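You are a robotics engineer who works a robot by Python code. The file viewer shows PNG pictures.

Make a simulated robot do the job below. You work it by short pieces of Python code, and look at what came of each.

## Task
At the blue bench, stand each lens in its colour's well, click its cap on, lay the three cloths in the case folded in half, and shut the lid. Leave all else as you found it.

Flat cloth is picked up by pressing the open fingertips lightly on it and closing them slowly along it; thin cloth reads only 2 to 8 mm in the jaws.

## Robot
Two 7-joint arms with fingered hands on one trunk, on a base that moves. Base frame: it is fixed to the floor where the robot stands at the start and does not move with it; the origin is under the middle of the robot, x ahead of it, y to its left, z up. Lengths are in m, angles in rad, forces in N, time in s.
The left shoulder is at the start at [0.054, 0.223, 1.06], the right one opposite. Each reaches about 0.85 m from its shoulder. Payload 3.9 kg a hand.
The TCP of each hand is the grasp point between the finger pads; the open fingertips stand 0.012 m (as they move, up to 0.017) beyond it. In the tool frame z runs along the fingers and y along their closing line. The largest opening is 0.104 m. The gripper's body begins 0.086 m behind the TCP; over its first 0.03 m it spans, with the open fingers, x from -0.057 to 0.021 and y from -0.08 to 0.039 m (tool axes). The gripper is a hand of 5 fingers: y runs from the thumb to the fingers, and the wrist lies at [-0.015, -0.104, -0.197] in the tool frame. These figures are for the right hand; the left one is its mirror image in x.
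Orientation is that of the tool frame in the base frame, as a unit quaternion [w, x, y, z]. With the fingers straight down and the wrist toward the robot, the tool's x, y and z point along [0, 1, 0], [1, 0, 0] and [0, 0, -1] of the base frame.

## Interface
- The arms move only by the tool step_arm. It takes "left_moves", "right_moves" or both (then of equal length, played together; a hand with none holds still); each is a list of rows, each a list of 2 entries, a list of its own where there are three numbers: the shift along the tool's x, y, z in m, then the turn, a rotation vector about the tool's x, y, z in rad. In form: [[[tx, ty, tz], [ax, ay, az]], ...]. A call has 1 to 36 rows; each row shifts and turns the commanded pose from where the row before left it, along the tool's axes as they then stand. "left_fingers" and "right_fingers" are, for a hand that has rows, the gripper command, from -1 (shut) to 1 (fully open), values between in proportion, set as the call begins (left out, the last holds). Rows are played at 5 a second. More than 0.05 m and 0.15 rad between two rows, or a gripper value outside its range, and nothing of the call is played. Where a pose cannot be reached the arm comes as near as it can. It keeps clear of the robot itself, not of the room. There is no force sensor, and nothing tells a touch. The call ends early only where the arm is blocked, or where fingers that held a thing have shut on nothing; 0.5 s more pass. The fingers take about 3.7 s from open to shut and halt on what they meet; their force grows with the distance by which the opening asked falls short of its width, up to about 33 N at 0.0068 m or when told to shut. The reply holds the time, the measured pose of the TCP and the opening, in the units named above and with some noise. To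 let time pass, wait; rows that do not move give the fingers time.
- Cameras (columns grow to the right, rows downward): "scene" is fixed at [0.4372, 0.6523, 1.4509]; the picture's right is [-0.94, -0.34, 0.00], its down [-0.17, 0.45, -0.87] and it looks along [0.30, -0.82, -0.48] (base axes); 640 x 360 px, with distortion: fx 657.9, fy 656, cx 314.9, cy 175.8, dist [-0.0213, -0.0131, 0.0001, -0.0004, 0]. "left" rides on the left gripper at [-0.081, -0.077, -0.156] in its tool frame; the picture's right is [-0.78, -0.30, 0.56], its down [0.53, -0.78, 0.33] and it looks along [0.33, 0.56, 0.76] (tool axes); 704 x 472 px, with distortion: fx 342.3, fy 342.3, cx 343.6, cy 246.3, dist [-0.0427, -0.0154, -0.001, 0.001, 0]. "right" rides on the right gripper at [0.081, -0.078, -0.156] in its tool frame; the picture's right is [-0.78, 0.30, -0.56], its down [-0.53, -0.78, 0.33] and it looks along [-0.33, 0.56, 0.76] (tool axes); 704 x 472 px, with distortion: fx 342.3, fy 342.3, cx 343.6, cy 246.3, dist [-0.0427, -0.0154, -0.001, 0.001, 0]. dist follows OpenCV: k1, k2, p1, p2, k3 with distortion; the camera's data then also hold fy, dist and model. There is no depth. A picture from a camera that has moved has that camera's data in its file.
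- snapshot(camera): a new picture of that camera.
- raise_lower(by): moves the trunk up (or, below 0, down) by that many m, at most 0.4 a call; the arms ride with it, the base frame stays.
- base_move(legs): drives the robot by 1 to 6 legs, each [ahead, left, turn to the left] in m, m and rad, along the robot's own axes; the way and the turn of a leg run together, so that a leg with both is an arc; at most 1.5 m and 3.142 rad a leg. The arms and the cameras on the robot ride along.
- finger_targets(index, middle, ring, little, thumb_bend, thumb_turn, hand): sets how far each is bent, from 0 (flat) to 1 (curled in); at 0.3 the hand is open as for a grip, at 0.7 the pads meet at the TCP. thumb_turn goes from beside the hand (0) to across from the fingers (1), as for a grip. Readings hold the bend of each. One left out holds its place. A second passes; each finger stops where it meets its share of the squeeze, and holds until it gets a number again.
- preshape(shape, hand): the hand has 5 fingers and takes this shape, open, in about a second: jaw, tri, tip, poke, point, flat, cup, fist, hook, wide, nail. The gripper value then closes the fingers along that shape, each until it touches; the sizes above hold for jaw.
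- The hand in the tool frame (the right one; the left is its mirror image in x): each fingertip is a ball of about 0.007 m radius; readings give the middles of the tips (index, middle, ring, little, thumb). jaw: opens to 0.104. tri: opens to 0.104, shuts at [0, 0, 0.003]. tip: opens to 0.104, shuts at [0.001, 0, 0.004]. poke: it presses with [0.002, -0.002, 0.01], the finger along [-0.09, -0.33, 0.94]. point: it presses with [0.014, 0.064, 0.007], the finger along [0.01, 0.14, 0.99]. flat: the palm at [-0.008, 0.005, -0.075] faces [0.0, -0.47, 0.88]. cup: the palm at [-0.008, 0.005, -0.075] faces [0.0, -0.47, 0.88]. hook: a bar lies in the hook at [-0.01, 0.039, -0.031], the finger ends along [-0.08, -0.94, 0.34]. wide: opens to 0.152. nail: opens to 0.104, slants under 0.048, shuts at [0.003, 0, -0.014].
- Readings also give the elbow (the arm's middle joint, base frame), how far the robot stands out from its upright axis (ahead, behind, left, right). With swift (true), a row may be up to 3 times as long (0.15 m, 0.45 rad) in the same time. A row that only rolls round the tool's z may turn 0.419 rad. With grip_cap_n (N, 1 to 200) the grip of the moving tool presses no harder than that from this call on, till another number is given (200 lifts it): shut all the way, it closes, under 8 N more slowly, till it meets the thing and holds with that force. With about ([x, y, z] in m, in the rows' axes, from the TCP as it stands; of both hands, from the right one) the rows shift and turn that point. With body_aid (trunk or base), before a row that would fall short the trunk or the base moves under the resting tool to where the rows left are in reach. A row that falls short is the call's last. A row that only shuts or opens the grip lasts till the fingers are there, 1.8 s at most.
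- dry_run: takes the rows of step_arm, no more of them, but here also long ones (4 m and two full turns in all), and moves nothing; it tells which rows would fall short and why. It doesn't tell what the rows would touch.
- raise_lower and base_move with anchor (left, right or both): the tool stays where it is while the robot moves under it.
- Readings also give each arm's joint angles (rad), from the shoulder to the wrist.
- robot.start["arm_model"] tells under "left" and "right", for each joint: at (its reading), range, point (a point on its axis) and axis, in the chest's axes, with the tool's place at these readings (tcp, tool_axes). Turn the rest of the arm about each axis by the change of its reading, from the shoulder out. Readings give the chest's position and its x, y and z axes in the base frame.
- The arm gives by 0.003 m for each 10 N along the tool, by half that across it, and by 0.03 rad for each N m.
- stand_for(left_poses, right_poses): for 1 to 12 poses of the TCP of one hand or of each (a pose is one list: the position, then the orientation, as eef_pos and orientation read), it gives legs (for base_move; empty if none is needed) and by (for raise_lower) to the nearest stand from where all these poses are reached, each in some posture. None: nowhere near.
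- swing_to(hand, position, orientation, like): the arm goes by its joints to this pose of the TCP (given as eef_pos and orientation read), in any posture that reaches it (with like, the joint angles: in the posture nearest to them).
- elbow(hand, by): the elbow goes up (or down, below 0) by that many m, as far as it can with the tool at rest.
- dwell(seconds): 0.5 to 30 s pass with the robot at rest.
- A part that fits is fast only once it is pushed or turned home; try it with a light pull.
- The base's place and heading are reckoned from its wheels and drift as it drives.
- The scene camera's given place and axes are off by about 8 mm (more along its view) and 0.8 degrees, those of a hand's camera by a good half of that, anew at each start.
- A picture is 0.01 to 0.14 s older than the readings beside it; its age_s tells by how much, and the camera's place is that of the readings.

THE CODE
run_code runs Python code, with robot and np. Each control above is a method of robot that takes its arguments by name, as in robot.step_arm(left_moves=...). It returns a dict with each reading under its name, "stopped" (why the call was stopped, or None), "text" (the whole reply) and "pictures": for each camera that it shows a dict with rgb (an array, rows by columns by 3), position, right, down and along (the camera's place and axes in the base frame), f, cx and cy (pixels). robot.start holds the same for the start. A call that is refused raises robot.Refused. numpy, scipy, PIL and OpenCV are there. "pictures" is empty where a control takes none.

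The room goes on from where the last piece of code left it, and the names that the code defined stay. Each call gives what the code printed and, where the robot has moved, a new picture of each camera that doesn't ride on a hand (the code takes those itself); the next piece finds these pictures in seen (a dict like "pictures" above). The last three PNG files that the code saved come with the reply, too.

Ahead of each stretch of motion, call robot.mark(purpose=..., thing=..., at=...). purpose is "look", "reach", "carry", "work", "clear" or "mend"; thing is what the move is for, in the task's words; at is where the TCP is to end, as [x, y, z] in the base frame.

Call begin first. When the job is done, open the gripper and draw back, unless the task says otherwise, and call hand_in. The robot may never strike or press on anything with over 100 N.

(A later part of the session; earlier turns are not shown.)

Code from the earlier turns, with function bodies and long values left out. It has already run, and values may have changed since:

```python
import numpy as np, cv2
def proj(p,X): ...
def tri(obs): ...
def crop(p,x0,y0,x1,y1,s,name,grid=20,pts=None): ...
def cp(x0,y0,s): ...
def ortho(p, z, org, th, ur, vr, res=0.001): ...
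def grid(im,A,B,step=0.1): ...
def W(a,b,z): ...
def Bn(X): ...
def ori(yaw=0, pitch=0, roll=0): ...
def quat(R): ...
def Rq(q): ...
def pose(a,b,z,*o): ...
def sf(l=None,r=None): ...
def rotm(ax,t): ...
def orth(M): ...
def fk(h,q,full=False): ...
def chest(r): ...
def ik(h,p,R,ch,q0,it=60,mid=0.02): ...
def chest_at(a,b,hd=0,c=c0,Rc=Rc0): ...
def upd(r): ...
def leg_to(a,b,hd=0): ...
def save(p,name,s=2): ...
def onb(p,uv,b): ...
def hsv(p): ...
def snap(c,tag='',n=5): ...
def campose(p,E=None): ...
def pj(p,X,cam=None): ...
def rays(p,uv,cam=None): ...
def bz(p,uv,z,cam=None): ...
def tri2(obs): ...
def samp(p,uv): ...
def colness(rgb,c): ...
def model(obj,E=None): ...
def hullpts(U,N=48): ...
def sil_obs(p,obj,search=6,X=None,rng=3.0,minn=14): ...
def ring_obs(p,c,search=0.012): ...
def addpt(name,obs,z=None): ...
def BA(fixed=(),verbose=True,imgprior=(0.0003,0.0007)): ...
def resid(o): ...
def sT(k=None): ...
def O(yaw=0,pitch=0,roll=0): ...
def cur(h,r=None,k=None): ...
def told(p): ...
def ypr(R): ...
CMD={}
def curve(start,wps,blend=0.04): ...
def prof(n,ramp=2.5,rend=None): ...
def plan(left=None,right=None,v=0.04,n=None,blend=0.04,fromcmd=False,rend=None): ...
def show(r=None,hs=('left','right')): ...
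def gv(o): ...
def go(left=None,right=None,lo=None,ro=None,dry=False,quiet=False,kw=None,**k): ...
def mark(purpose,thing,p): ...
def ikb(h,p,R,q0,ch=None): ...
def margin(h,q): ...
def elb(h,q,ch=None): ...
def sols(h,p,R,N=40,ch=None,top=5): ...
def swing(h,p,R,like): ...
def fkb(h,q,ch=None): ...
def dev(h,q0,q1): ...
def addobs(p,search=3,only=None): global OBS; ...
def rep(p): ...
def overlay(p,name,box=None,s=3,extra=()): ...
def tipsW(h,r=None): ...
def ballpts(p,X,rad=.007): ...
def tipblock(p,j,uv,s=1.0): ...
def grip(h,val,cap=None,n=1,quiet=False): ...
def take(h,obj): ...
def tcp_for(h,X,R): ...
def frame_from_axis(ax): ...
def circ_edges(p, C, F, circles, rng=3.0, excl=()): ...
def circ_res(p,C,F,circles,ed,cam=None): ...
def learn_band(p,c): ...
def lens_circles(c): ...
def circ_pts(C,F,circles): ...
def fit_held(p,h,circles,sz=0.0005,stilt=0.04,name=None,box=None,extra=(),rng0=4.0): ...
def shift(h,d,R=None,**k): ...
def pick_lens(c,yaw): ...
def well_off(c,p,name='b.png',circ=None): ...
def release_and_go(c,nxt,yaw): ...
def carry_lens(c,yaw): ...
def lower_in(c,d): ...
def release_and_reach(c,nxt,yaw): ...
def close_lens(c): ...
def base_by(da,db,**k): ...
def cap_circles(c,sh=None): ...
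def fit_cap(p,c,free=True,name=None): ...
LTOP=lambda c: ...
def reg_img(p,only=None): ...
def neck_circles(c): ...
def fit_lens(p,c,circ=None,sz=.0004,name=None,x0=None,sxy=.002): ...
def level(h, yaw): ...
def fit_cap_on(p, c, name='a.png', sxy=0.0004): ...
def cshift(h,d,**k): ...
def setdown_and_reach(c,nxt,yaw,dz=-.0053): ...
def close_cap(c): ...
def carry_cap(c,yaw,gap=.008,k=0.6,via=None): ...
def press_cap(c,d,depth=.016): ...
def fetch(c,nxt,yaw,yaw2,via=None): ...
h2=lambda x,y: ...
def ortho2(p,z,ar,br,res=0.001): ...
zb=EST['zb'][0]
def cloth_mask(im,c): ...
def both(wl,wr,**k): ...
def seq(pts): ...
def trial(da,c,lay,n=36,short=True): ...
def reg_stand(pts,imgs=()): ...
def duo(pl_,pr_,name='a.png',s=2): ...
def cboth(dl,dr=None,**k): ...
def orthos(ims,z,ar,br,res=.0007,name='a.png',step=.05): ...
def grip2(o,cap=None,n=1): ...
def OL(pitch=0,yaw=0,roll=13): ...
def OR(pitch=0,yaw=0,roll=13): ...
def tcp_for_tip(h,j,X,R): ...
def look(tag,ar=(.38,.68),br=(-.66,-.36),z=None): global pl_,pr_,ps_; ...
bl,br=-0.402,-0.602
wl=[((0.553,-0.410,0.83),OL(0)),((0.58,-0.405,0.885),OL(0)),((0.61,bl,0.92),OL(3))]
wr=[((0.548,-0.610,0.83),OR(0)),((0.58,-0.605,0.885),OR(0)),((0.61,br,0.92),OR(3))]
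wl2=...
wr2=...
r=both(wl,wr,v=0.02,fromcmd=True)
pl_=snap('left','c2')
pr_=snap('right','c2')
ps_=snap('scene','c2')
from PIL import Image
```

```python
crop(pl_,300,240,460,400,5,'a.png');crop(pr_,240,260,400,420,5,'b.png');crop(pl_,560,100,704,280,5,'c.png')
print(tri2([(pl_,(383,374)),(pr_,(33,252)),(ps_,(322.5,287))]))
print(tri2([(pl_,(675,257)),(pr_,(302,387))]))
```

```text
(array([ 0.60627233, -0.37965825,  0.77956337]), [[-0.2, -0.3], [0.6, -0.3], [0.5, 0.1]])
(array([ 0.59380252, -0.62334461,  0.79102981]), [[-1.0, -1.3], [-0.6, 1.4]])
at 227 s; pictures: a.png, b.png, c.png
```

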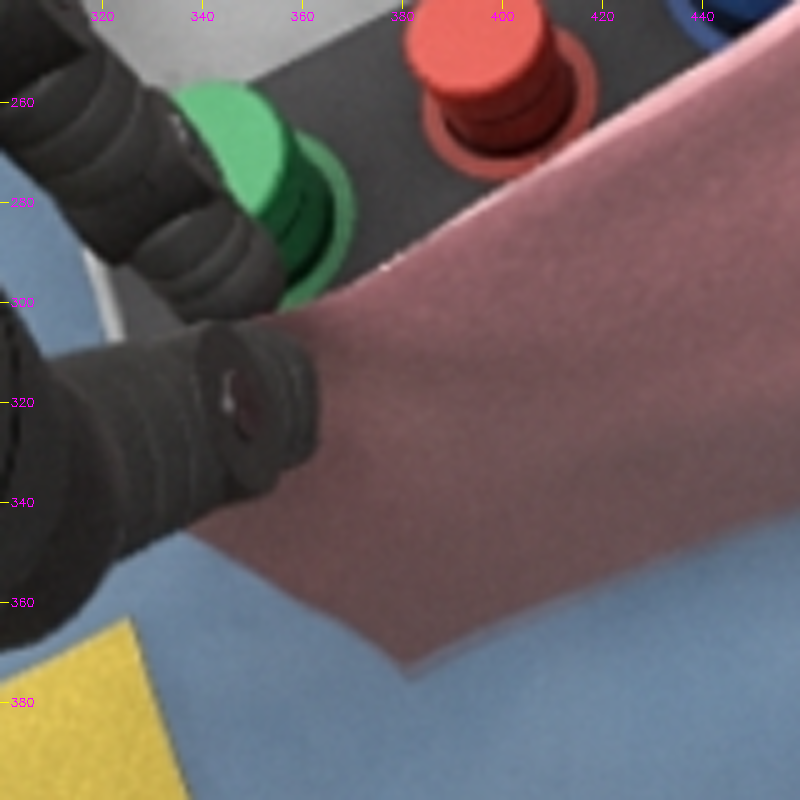

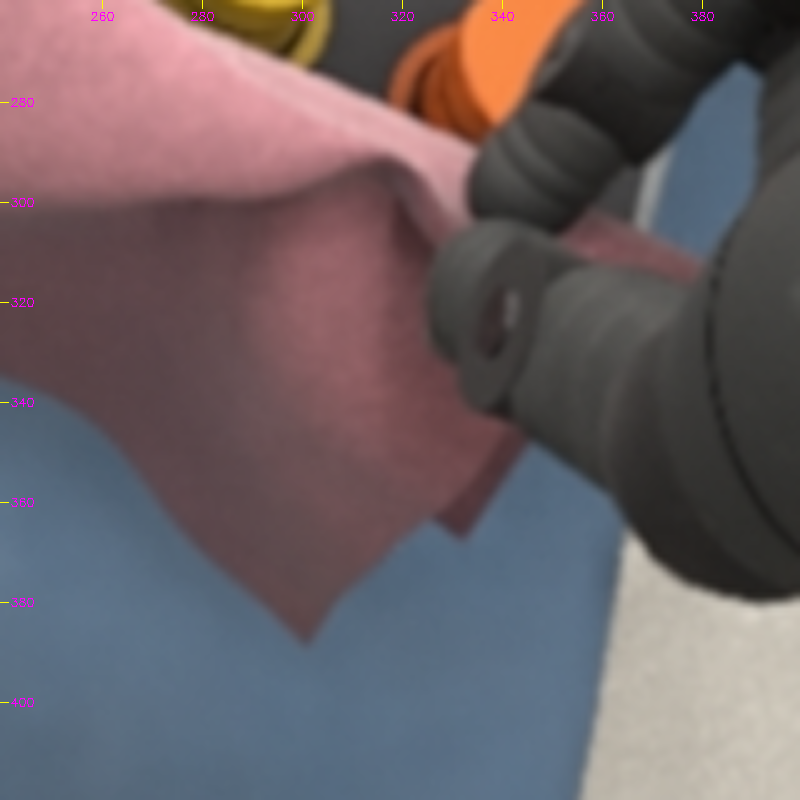

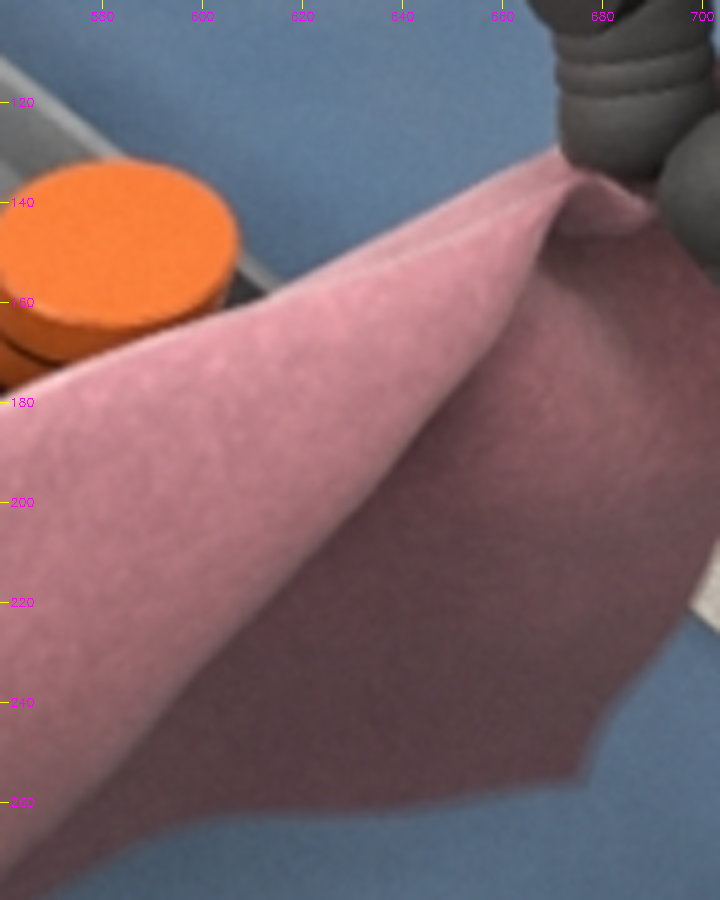

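```python
def onplane(p,uv,ax,val):
    o,d=rays(p,[uv]);d=d[0];t=(val-o[ax])/d[ax];return o+t*d
for b_ in(-0.375,-0.38,-0.385,-0.39):print('left far',onplane(ps_,(320.3,268.8),1,b_))
for b_ in(-0.62,-0.625,-0.63,-0.635):print('right far',onplane(pr_,(332,367.5),1,b_), pj(pl_,onplane(pr_,(332,367.5),1,b_)))
print(tri2([(pl_,(676,257)),(pr_,(300.7,388.5))]))
# bottom edge of the near half
for uv in[(420,357),(460,341),(520,310),(560,281),(600,262),(640,261)]:print(uv,onplane(pl_,uv,0,0.606))
crop(ps_,295,195,350,300,9,'a.png',grid=10)
crop(pr_,0,130,260,360,4,'b.png')
```

```text
left far [ 0.61066347 -0.375       0.81920053]
left far [ 0.61052073 -0.38        0.815365  ]
left far [ 0.61037799 -0.385       0.81152947]
left far [ 0.61023525 -0.39        0.80769394]
right far [ 0.59382659 -0.62        0.87187433] [[716.70039385 193.51902491]]
right far [ 0.59956515 -0.625       0.85424772] [[704.65313258 200.5105119 ]]
right far [ 0.60530371 -0.63        0.8366211 ] [[693.85915203 206.58762211]]
right far [ 0.61104226 -0.635       0.81899449] [[684.21458834 211.89902685]]
(array([ 0.59226307, -0.62220996,  0.79365331]), [[-0.5, -0.7], [-0.3, 0.7]])
(420, 357) [ 0.606      -0.41562963  0.78292959]
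(460, 341) [ 0.606      -0.4515876   0.77942536]
(520, 310) [ 0.606      -0.50427421  0.79144989]
(560, 281) [ 0.606      -0.53427452  0.8164963 ]
(600, 262) [ 0.606      -0.56479145  0.81726297]
(640, 261) [ 0.606      -0.6097005   0.77449391]
at 227 s; pictures: a.png, b.png
```

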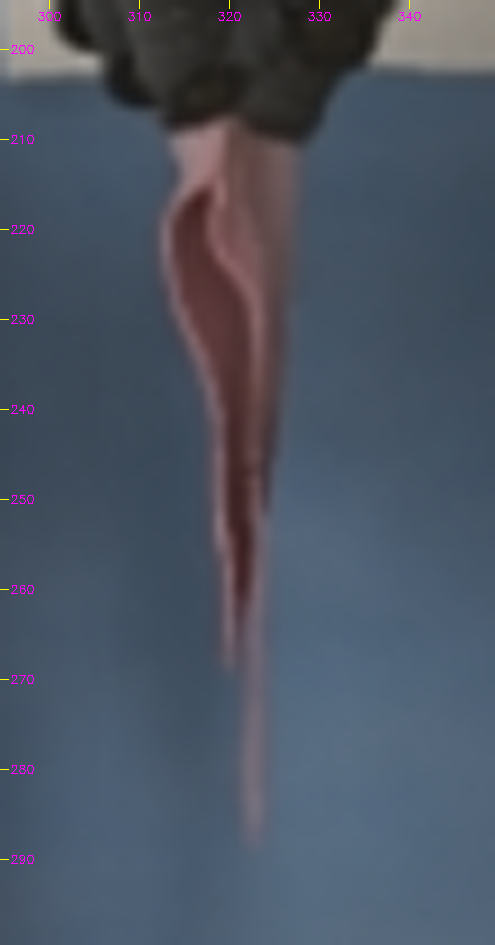

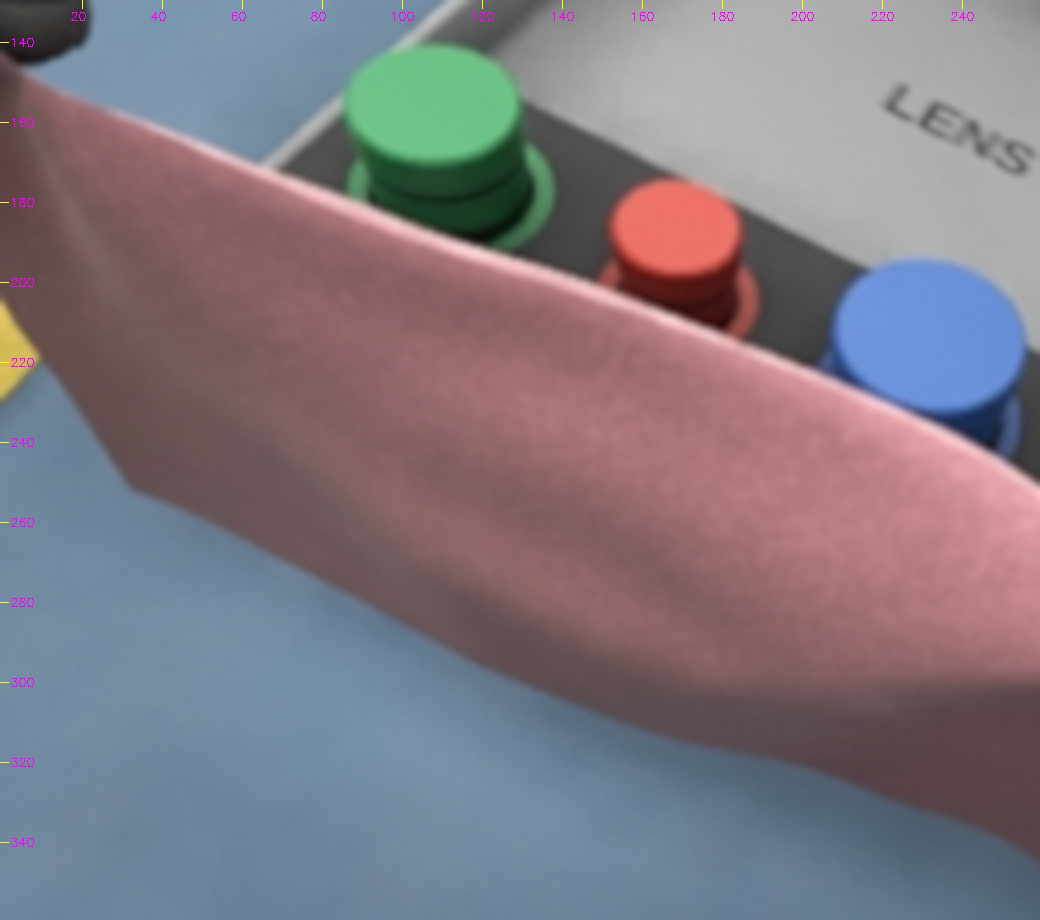

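```python
bl,br=-0.399,-0.599
wl=[((0.645,bl,0.962),OL(8)),((0.76,bl,0.965),OL(18)),((0.85,bl,0.945),OL(28)),((0.874,bl,0.90),OL(30))]
wr=[((0.645,br,0.958),OR(8)),((0.76,br,0.96),OR(18)),((0.85,br,0.94),OR(28)),((0.874,br,0.892),OR(30))]
_=both(wl,wr,v=0.022,dry=True,fromcmd=True)
mark('carry','pink cloth',wr[-1][0])
r=both(wl,wr,v=0.022,fromcmd=True,rend=5)
def look2(tag,box=(90,120,330,340)):
    global pl_,pr_,ps_
    pl_=snap('left',tag);pr_=snap('right',tag);ps_=snap('scene',tag)
    Image.fromarray(np.hstack([pl_['rgb'],pr_['rgb']]).astype(np.uint8)).save('b.png')
    crop(ps_,*box,4,'a.png')
look2('c3')
```

```text
17 rows: every row is in reach
left fingertips at the last pose, as now bent (base frame): [[0.967, -0.05, 0.901], [0.924, -0.041, 0.947], [0.914, -0.027, 0.948], [0.908, -0.015, 0.95], [0.955, -0.053, 0.894]]
right fingertips at the last pose, as now bent (base frame): [[1.038, -0.233, 0.896], [1.012, -0.268, 0.941], [1.015, -0.286, 0.941], [1.017, -0.299, 0.943], [1.028, -0.238, 0.89]]
left t 231.4 pos [ 873.7 -398.9  900.5] ypr [ -0.17  30.   -13.06] open 0.0 err [-0.3  0.1  0.5] q [1.463, 0.534, -1.297, 1.403, 0.426, -0.784, 1.21] elbow [ 0.47 -0.13  0.99]
    tips [[-0.9, 8.6, 4.4], [9.7, -1.9, -59.4], [25.6, -5.0, -65.0], [37.1, -5.2, -69.4], [0.0, -6.1, 2.7]] [0.69, 1.0, 1.0, 1.0, 0.7, 1.0]
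right t 231.4 pos [ 874.1 -598.6  894.1] ypr [ 0.16 30.26 12.82] open 0.0072 err [0.1 0.4 2.1] q [1.604, 0.522, -1.548, 1.379, 0.422, -0.71, 1.407] elbow [ 0.47 -0.87  1.03]
    tips [[0.6, 6.9, 2.0], [-8.4, -1.6, -59.4], [-25.2, -4.7, -64.9], [-37.5, -6.3, -70.9], [-0.9, -5.1, 2.3]] [0.71, 1.0, 1.0, 1.0, 0.7, 1.0]
at 232 s; pictures: scene, b.png, a.png
```

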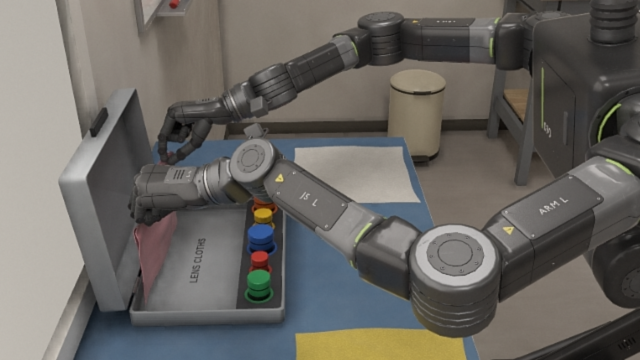

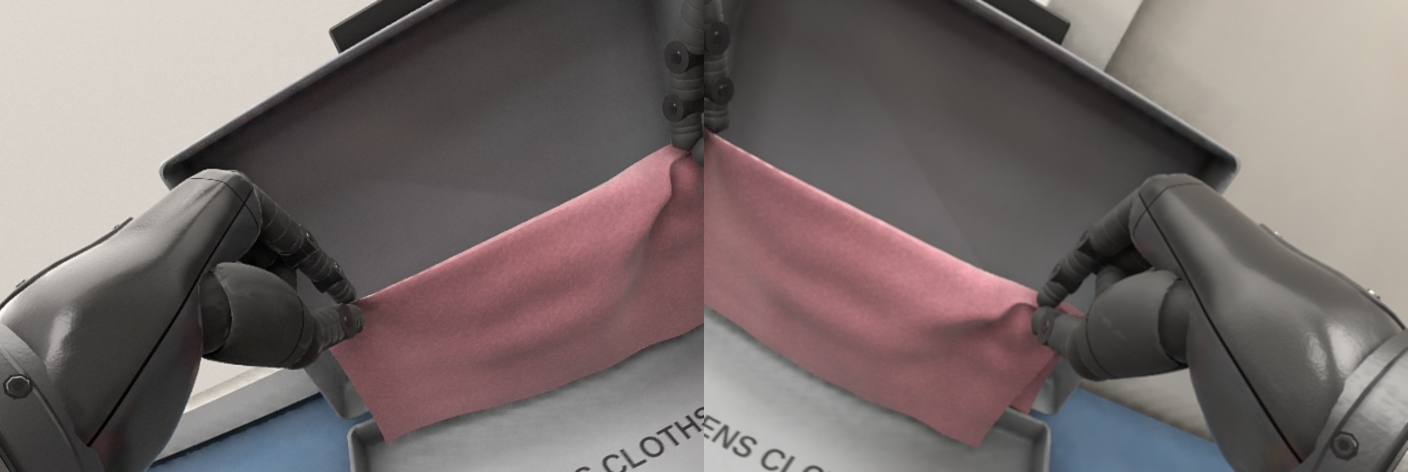

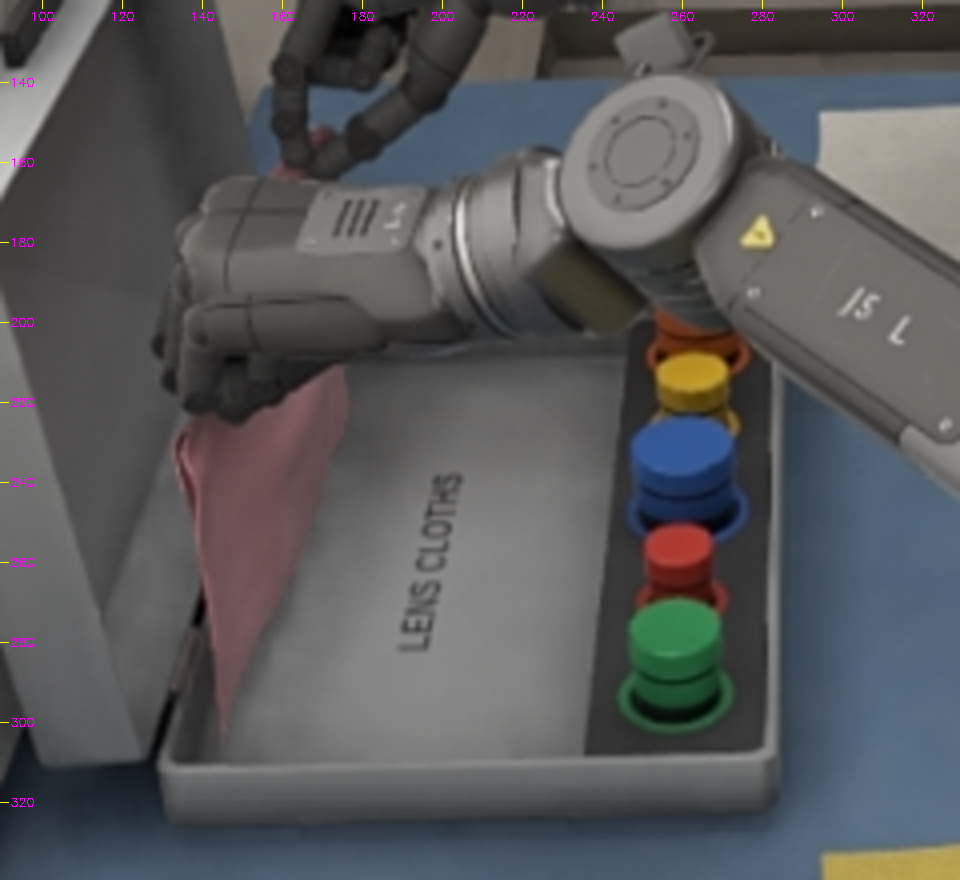

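```python
print(tri2([(pl_,(387,443)),(ps_,(145.5,303))]))
for a_ in(0.865,0.87,0.875,0.88,0.885):
    print(a_,'near R',onplane(pr_,(977-704,447),0,a_),'far R',onplane(pr_,(1028-704,413),0,a_+.01))
crop(pr_,200,280,400,472,5,'b.png');crop(ps_,120,210,200,320,8,'a.png',grid=10)
```

```text
(array([ 0.88200489, -0.36527002,  0.76321221]), [[-0.5, -2.4], [0.9, 0.5]])
0.865 near R [ 0.865      -0.60953113  0.77090573] far R [ 0.875      -0.62775993  0.81102911]
0.87 near R [ 0.87       -0.61142845  0.76272322] far R [ 0.88       -0.63013926  0.80473294]
0.875 near R [ 0.875      -0.61332578  0.75454072] far R [ 0.885      -0.63251859  0.79843677]
0.88 near R [ 0.88       -0.61522311  0.74635821] far R [ 0.89       -0.63489792  0.7921406 ]
0.885 near R [ 0.885      -0.61712043  0.73817571] far R [ 0.895      -0.63727725  0.78584442]
at 232 s; pictures: b.png, a.png
```

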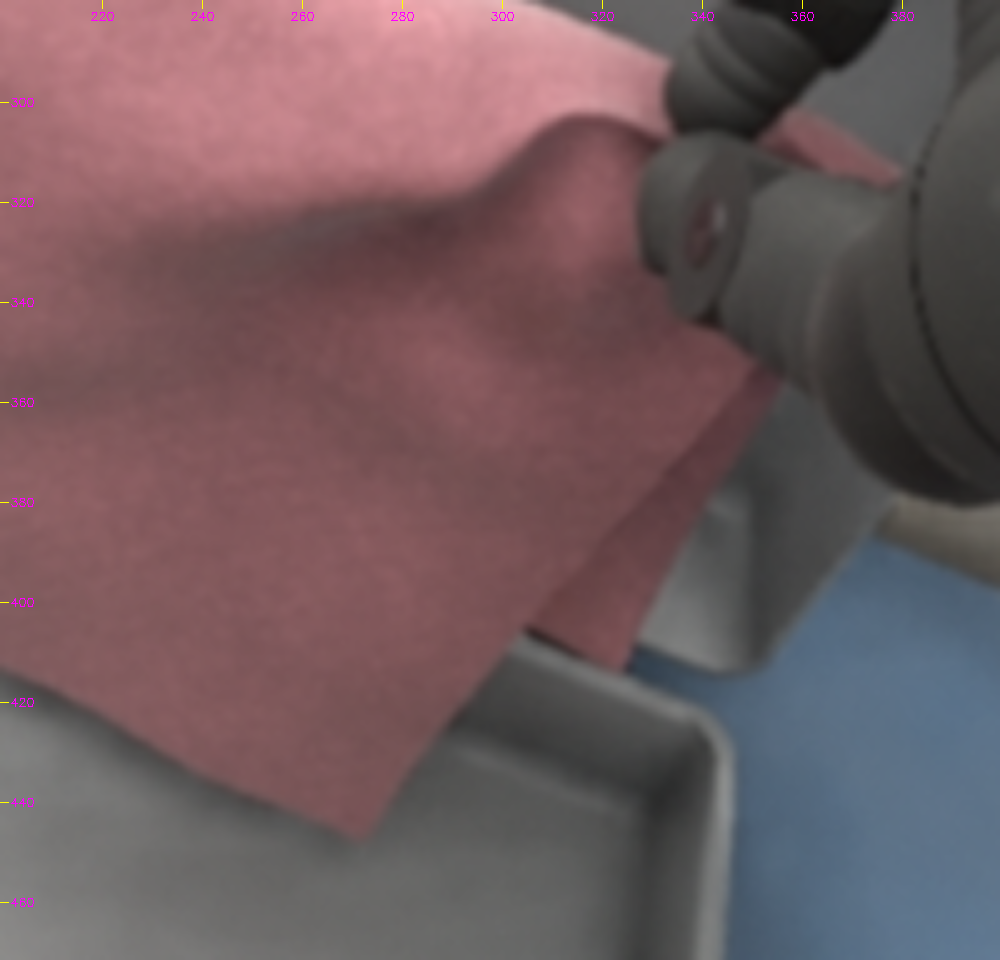

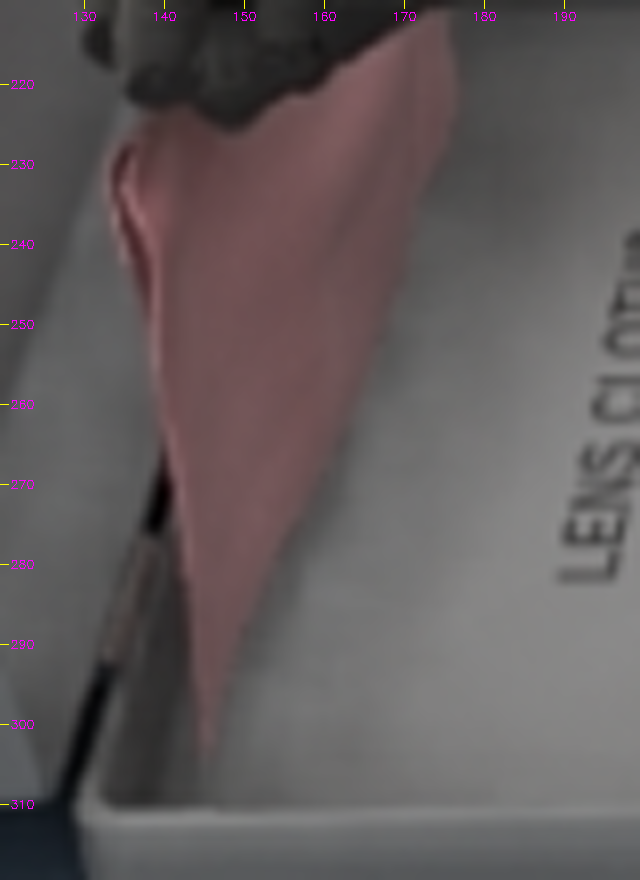

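```python
bl,br=-0.401,-0.601
wl=[((0.873,bl,0.884),OL(30)),((0.860,bl,0.869),OL(30)),((0.871,bl,0.850),OL(30))]
wr=[((0.873,br,0.877),OR(30)),((0.860,br,0.862),OR(30)),((0.871,br,0.843),OR(30))]
r=both(wl,wr,v=0.008,fromcmd=True,blend=0.006)
look2('c4',(100,150,260,330))
```

```text
left t 234.0 pos [ 871.3 -400.8  849.9] ypr [ -0.16  29.91 -13.12] open 0.0 err [ 0.3  0.2 -0.1] q [1.372, 0.52, -1.306, 1.375, 0.304, -0.728, 1.283] elbow [ 0.47 -0.13  0.96]
    tips [[-0.9, 8.6, 4.4], [9.7, -1.9, -59.4], [25.6, -5.0, -65.0], [37.1, -5.2, -69.4], [0.0, -6.1, 2.7]] [0.69, 1.0, 1.0, 1.0, 0.7, 1.0]
right t 234.0 pos [ 871.2 -600.3  844.5] ypr [ 0.16 30.26 12.82] open 0.0072 err [0.2 0.7 1.5] q [1.511, 0.515, -1.552, 1.354, 0.286, -0.67, 1.492] elbow [ 0.47 -0.87  1.  ]
    tips [[0.6, 6.9, 2.0], [-8.4, -1.6, -59.4], [-25.2, -4.7, -64.9], [-37.5, -6.3, -70.9], [-0.9, -5.1, 2.3]] [0.71, 1.0, 1.0, 1.0, 0.7, 1.0]
at 234 s; pictures: scene, b.png, a.png
```

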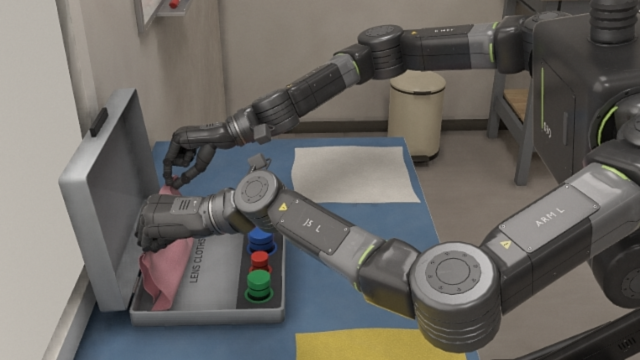

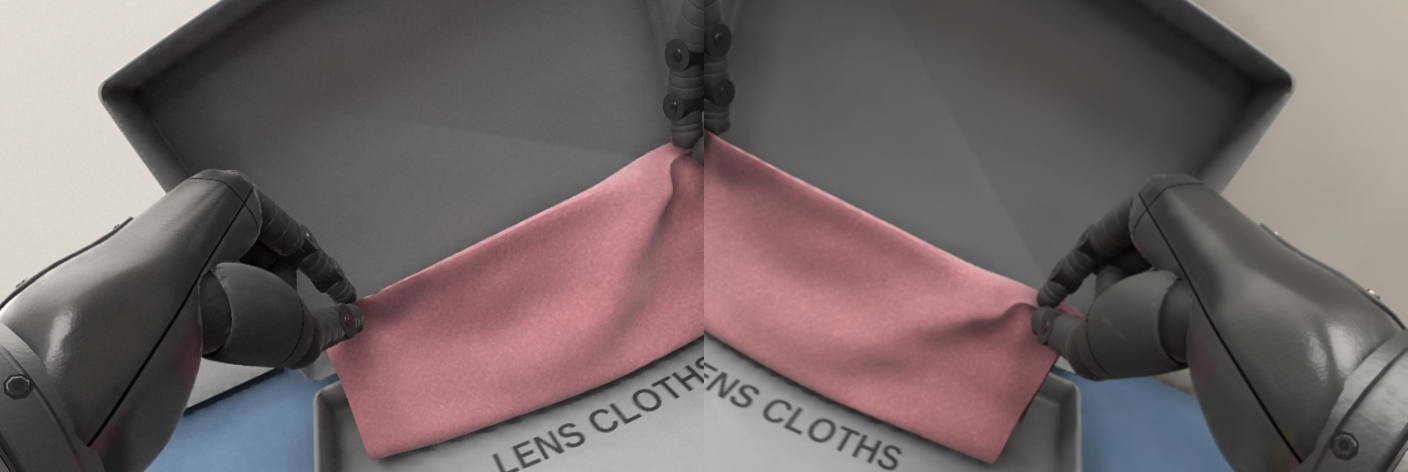

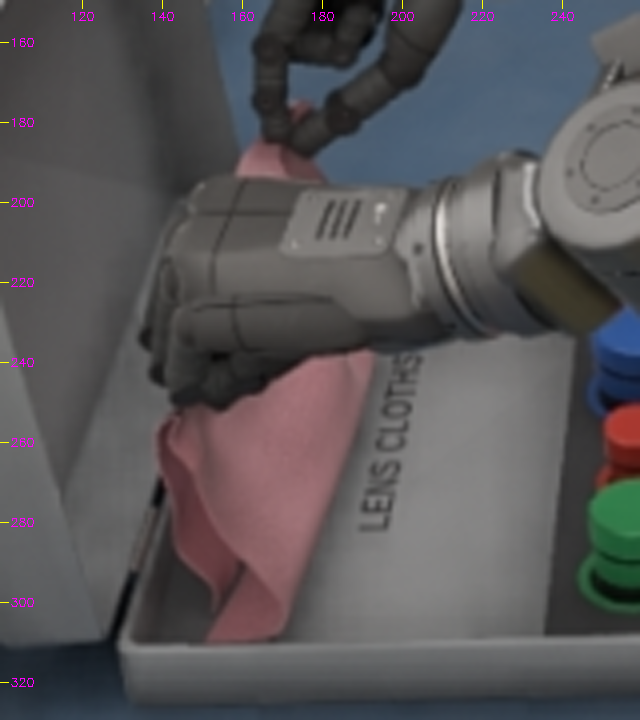

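```python
wl=[((0.845,bl,0.826),OL(24)),((0.812,bl,0.796),OL(17)),((0.786,bl,0.774),OL(11))]
wr=[((0.845,br,0.820),OR(24)),((0.814,br,0.793),OR(17)),((0.789,br,0.774),OR(11))]
_=both(wl,wr,v=0.012,fromcmd=True,dry=True)
mark('carry','pink cloth',wr[-1][0])
r=both(wl,wr,v=0.012,fromcmd=True,rend=4)
look2('c5',(110,150,300,330))
```

```text
12 rows: every row is in reach
left fingertips at the last pose, as now bent (base frame): [[0.887, -0.084, 0.772], [0.858, -0.069, 0.828], [0.849, -0.055, 0.83], [0.844, -0.043, 0.832], [0.874, -0.088, 0.77]]
right fingertips at the last pose, as now bent (base frame): [[0.96, -0.266, 0.775], [0.95, -0.294, 0.83], [0.953, -0.312, 0.831], [0.956, -0.325, 0.834], [0.95, -0.272, 0.772]]
left t 237.1 pos [ 785.8 -400.9  774.2] ypr [  0.16  11.15 -13.07] open 0.0 err [-0.2  0.1  0.2] q [1.333, 0.597, -1.368, 1.548, 0.585, -0.92, 1.234] elbow [ 0.45 -0.11  0.96]
    tips [[-0.9, 8.6, 4.4], [9.7, -1.9, -59.4], [25.6, -5.0, -65.0], [37.1, -5.2, -69.4], [0.0, -6.1, 2.7]] [0.69, 1.0, 1.0, 1.0, 0.7, 1.0]
right t 237.1 pos [ 789.  -600.8  775.3] ypr [-0.1  11.37 13.23] open 0.0072 err [0.  0.2 1.3] q [1.525, 0.586, -1.646, 1.518, 0.646, -0.801, 1.388] elbow [ 0.46 -0.89  1.  ]
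    tips [[0.6, 6.9, 2.0], [-8.4, -1.6, -59.4], [-25.2, -4.7, -64.9], [-37.5, -6.3, -70.9], [-0.9, -5.1, 2.3]] [0.7, 1.0, 1.0, 1.0, 0.71, 1.0]
at 237 s; pictures: scene, b.png, a.png
```

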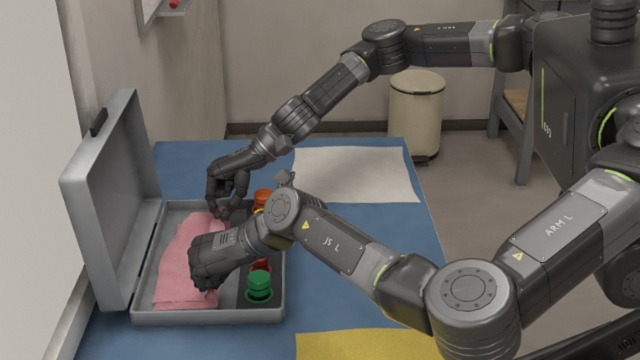

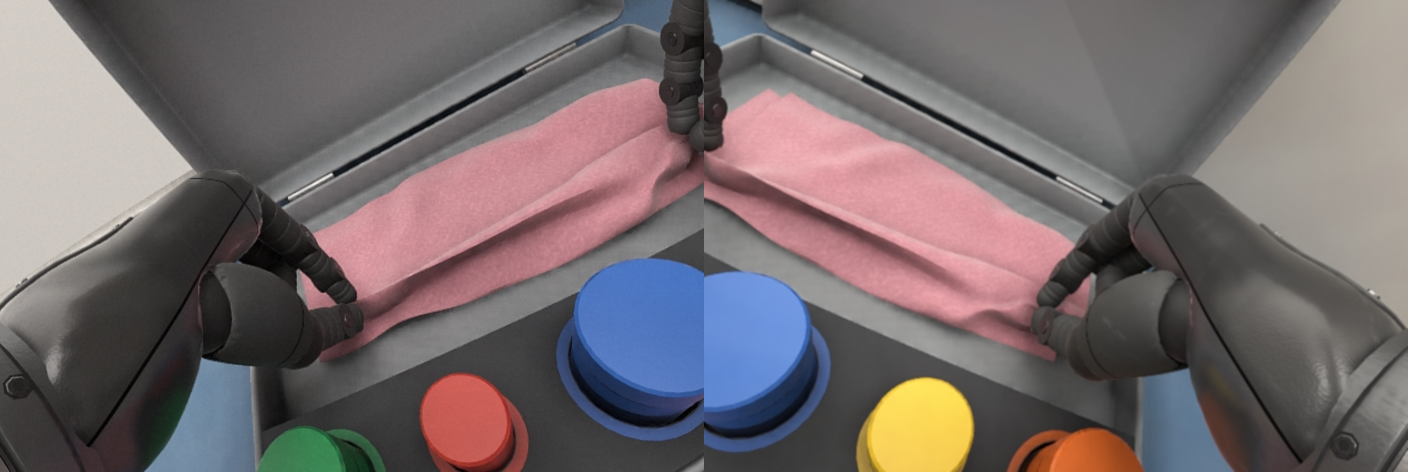

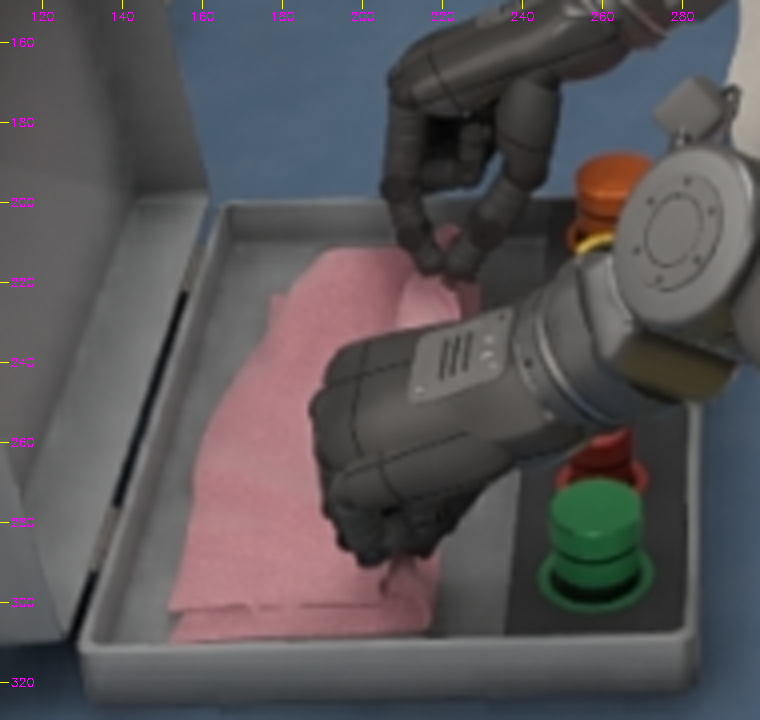

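```python
orthos([pl_,pr_,ps_],0.750,(0.73,0.91),(-0.67,-0.33),0.00065)
crop(pl_,520,40,704,180,6,'b.png');crop(pr_,250,170,420,380,5,'c.png')
```

```text
at 237 s; pictures: a.png, b.png, c.png
```

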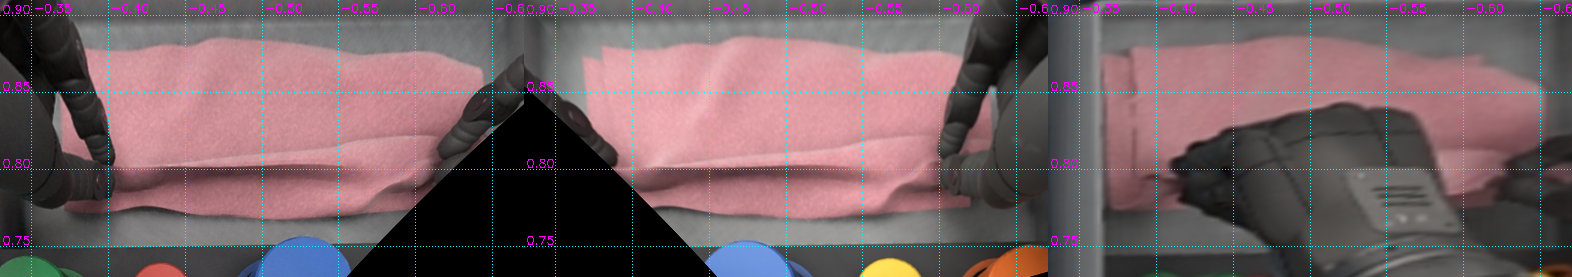

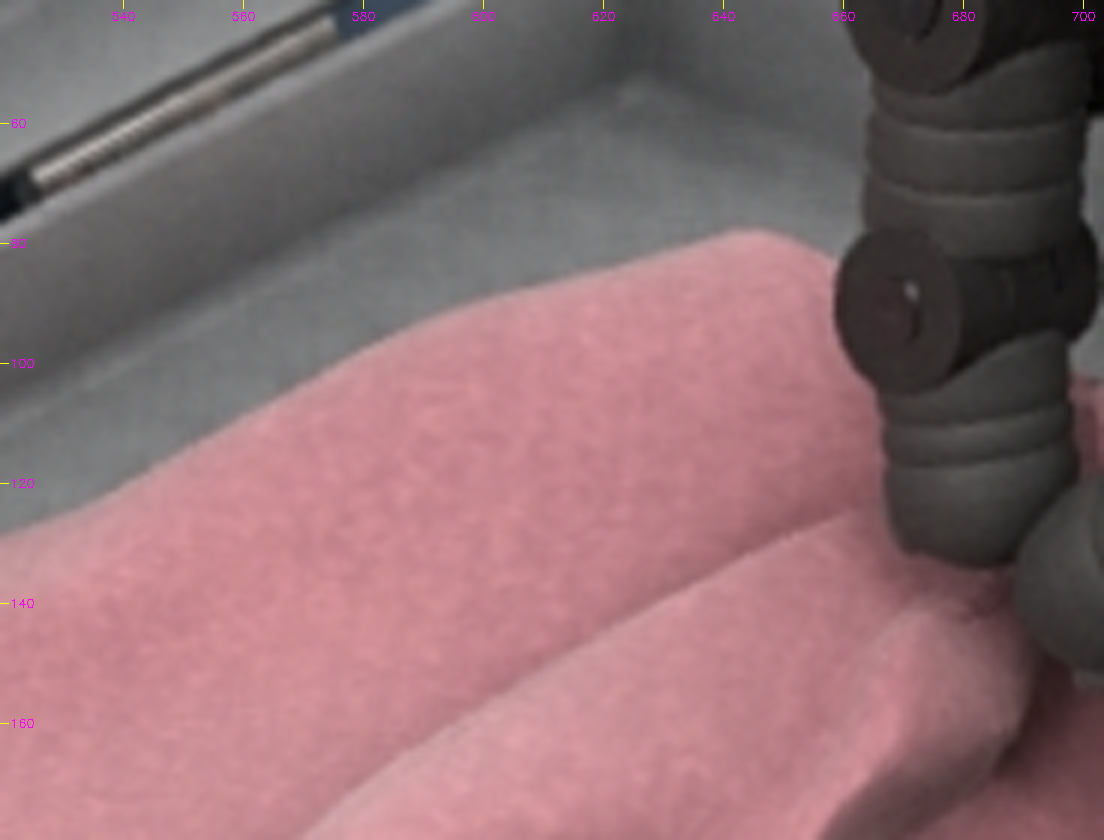

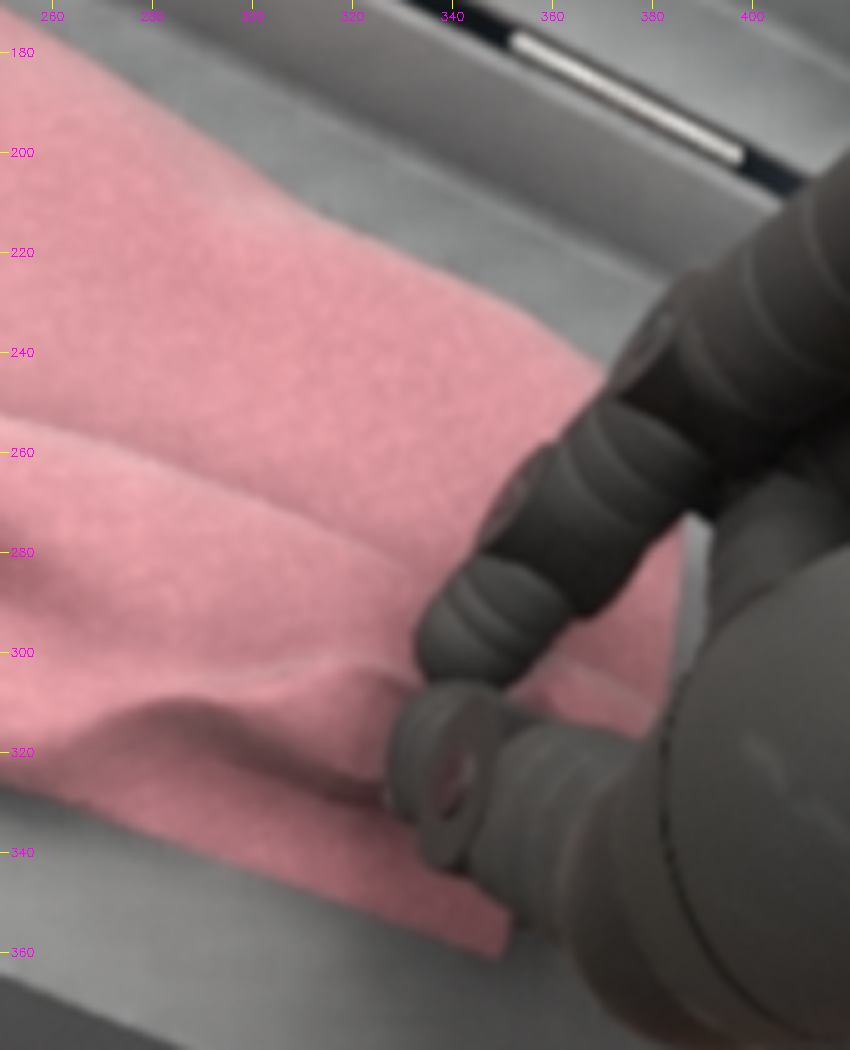

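```python
mark('mend','pink cloth',(0.877,-0.588,0.864))
wl=[((0.812,-0.399,0.803),OL(17)),((0.845,-0.395,0.838),OL(24)),((0.877,-0.388,0.868),OL(30))]
wr=[((0.814,-0.599,0.803),OR(17)),((0.845,-0.595,0.836),OR(24)),((0.877,-0.588,0.864),OR(30))]
r=both(wl,wr,v=0.014,fromcmd=True,rend=4)
look2('c6',(100,150,260,330))
```

```text
left t 239.9 pos [ 877.2 -388.   868.8] ypr [  0.15  30.28 -13.38] open 0.0 err [0.2 0.  0.8] q [1.4, 0.541, -1.292, 1.372, 0.358, -0.721, 1.236] elbow [ 0.46 -0.12  0.97]
    tips [[-0.9, 8.6, 4.4], [9.7, -1.9, -59.4], [25.6, -5.0, -65.0], [37.1, -5.2, -69.4], [0.0, -6.1, 2.7]] [0.69, 1.0, 1.0, 1.0, 0.7, 1.0]
right t 239.9 pos [ 876.7 -588.1  864.8] ypr [ 0.25 29.94 12.85] open 0.0072 err [-0.3 -0.1  0.8] q [1.557, 0.483, -1.559, 1.332, 0.358, -0.688, 1.454] elbow [ 0.47 -0.86  1.01]
    tips [[0.6, 6.9, 2.0], [-8.4, -1.6, -59.4], [-25.2, -4.7, -64.9], [-37.5, -6.3, -70.9], [-0.9, -5.1, 2.3]] [0.71, 1.0, 1.0, 1.0, 0.71, 1.0]
at 240 s; pictures: scene, b.png, a.png
```

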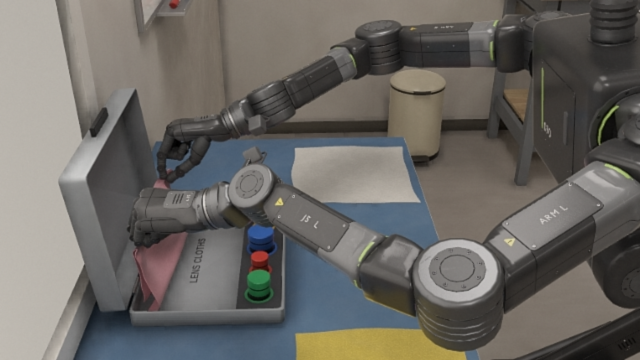

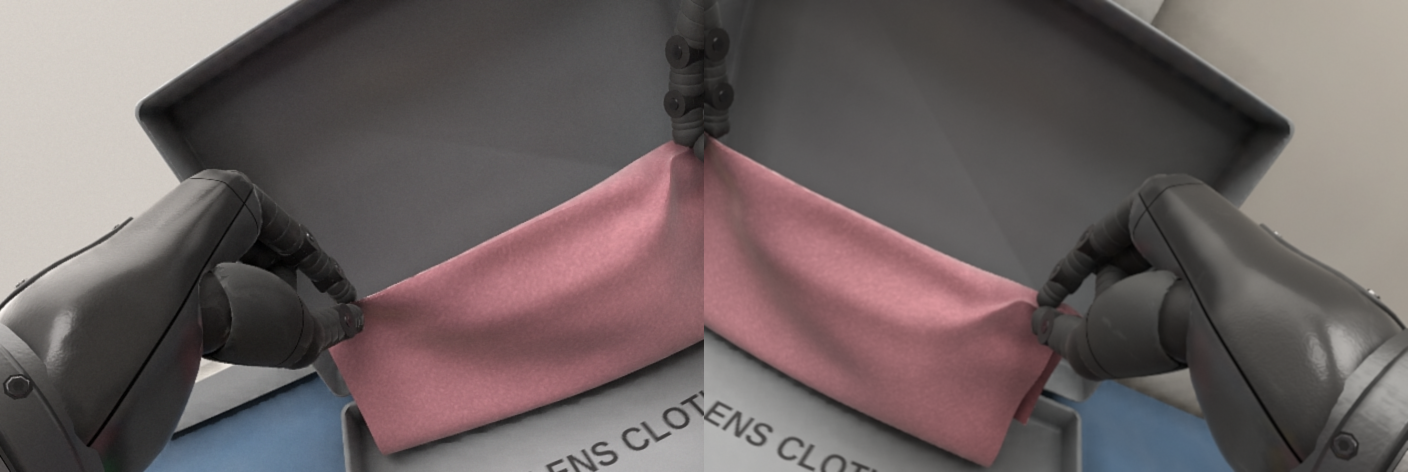

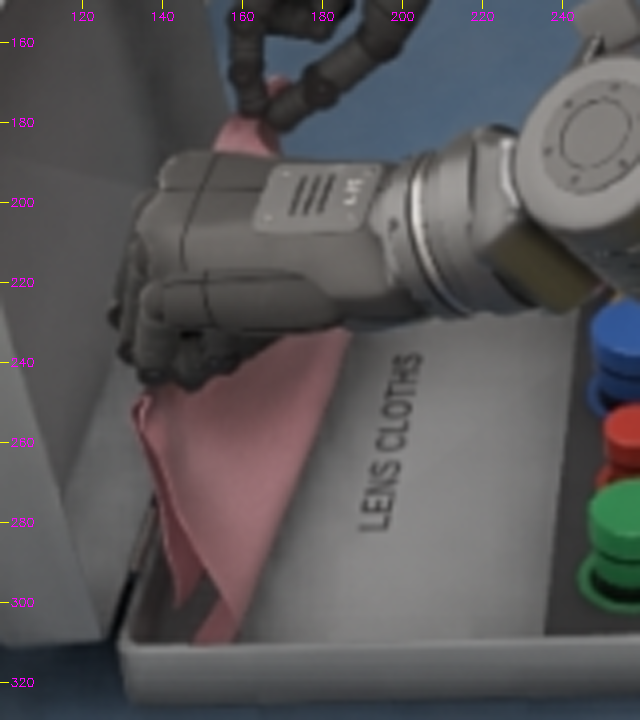

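```python
for a_ in(0.88,0.885,0.89,0.895):print(onplane(pr_,(322,424),0,a_),onplane(ps_,(144,301),0,a_))
crop(pr_,250,300,400,472,5,'c.png')
bl,br=-0.390,-0.590
wl=[((0.876,-0.388,0.858),OL(30)),((0.868,-0.388,0.848),OL(29)),((0.843,bl,0.826),OL(24)),((0.810,bl-.002,0.797),OL(17)),((0.780,bl-.003,0.772),OL(10))]
wr=[((0.876,-0.588,0.854),OR(30)),((0.868,-0.588,0.844),OR(29)),((0.843,br,0.822),OR(24)),((0.810,br-.002,0.795),OR(17)),((0.782,br-.003,0.772),OR(10))]
_=both(wl,wr,v=0.011,fromcmd=True,dry=True,blend=0.01)
```

```text
[ 0.88       -0.62218987  0.76717395] [ 0.88       -0.34890129  0.78208146]
[ 0.885      -0.62471017  0.76041535] [ 0.885      -0.36479198  0.76873143]
[ 0.89       -0.62723047  0.75365674] [ 0.89       -0.38068266  0.7553814 ]
[ 0.895      -0.62975076  0.74689813] [ 0.895      -0.39657335  0.74203137]
15 rows: every row is in reach
left fingertips at the last pose, as now bent (base frame): [[0.879, -0.079, 0.77], [0.851, -0.064, 0.826], [0.842, -0.049, 0.828], [0.837, -0.037, 0.83], [0.865, -0.083, 0.768]]
right fingertips at the last pose, as now bent (base frame): [[0.951, -0.261, 0.773], [0.941, -0.289, 0.827], [0.945, -0.307, 0.829], [0.948, -0.32, 0.832], [0.94, -0.267, 0.77]]
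at 240 s; pictures: scene, c.png
```

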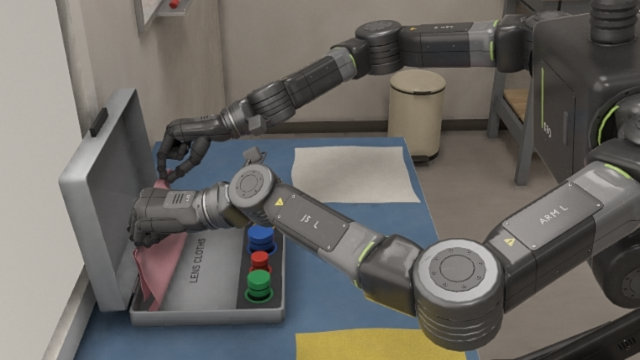

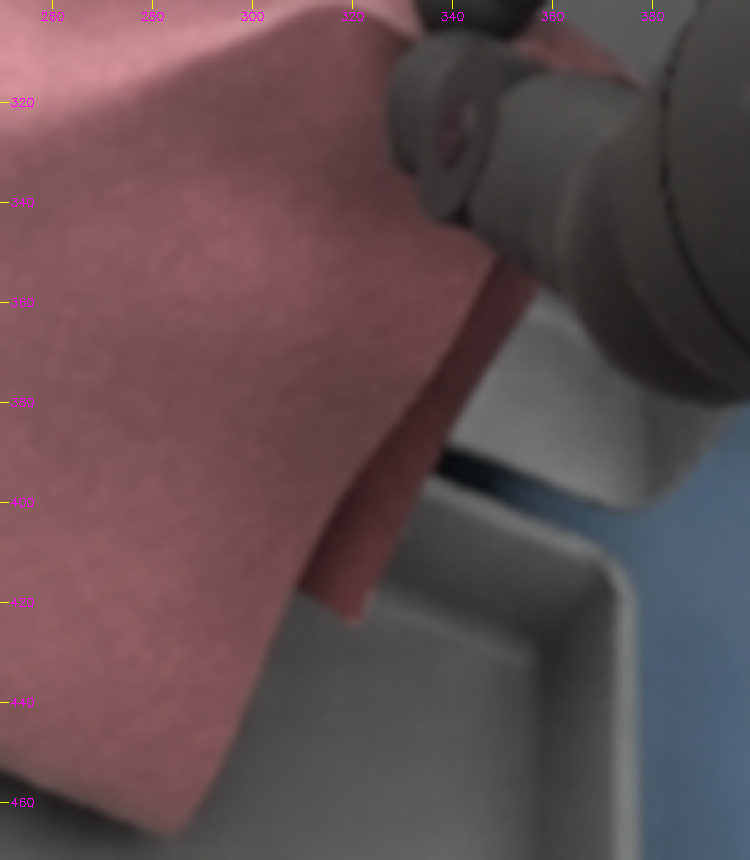

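```python
wl=[((0.871,-0.388,0.857),OL(30)),((0.861,-0.388,0.846),OL(28)),((0.839,bl,0.826),OL(24)),((0.807,bl-.002,0.797),OL(17)),((0.779,bl-.003,0.772),OL(10))]
wr=[((0.870,-0.588,0.854),OR(30)),((0.860,-0.588,0.843),OR(28)),((0.838,br,0.823),OR(24)),((0.806,br-.002,0.795),OR(17)),((0.779,br-.003,0.772),OR(10))]
mark('carry','pink cloth',wr[-1][0])
r=both(wl,wr,v=0.011,fromcmd=True,blend=0.01,rend=4)
look2('c7',(110,150,300,330))
orthos([pl_,pr_,ps_],0.750,(0.73,0.91),(-0.67,-0.33),0.00065,'c.png')
```

```text
left t 243.8 pos [ 779.2 -393.1  772.2] ypr [  0.28  10.21 -13.14] open 0.0 err [ 0.2 -0.1  0.2] q [1.342, 0.625, -1.379, 1.573, 0.613, -0.922, 1.232] elbow [ 0.45 -0.1   0.96]
    tips [[-0.9, 8.6, 4.4], [9.7, -1.9, -59.4], [25.6, -5.0, -65.0], [37.1, -5.2, -69.4], [0.0, -6.1, 2.7]] [0.69, 1.0, 1.0, 1.0, 0.7, 1.0]
right t 243.8 pos [ 779.1 -593.2  772.9] ypr [ 0.03 10.17 12.94] open 0.0068 err [ 0.1 -0.2  0.9] q [1.531, 0.579, -1.653, 1.546, 0.653, -0.836, 1.401] elbow [ 0.46 -0.89  1.  ]
    tips [[1.1, 8.9, 1.7], [-8.4, -1.6, -59.4], [-25.2, -4.7, -64.9], [-37.5, -6.3, -70.9], [-0.9, -5.1, 2.3]] [0.7, 1.0, 1.0, 1.0, 0.71, 1.0]
at 244 s; pictures: scene, b.png, a.png, c.png
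```

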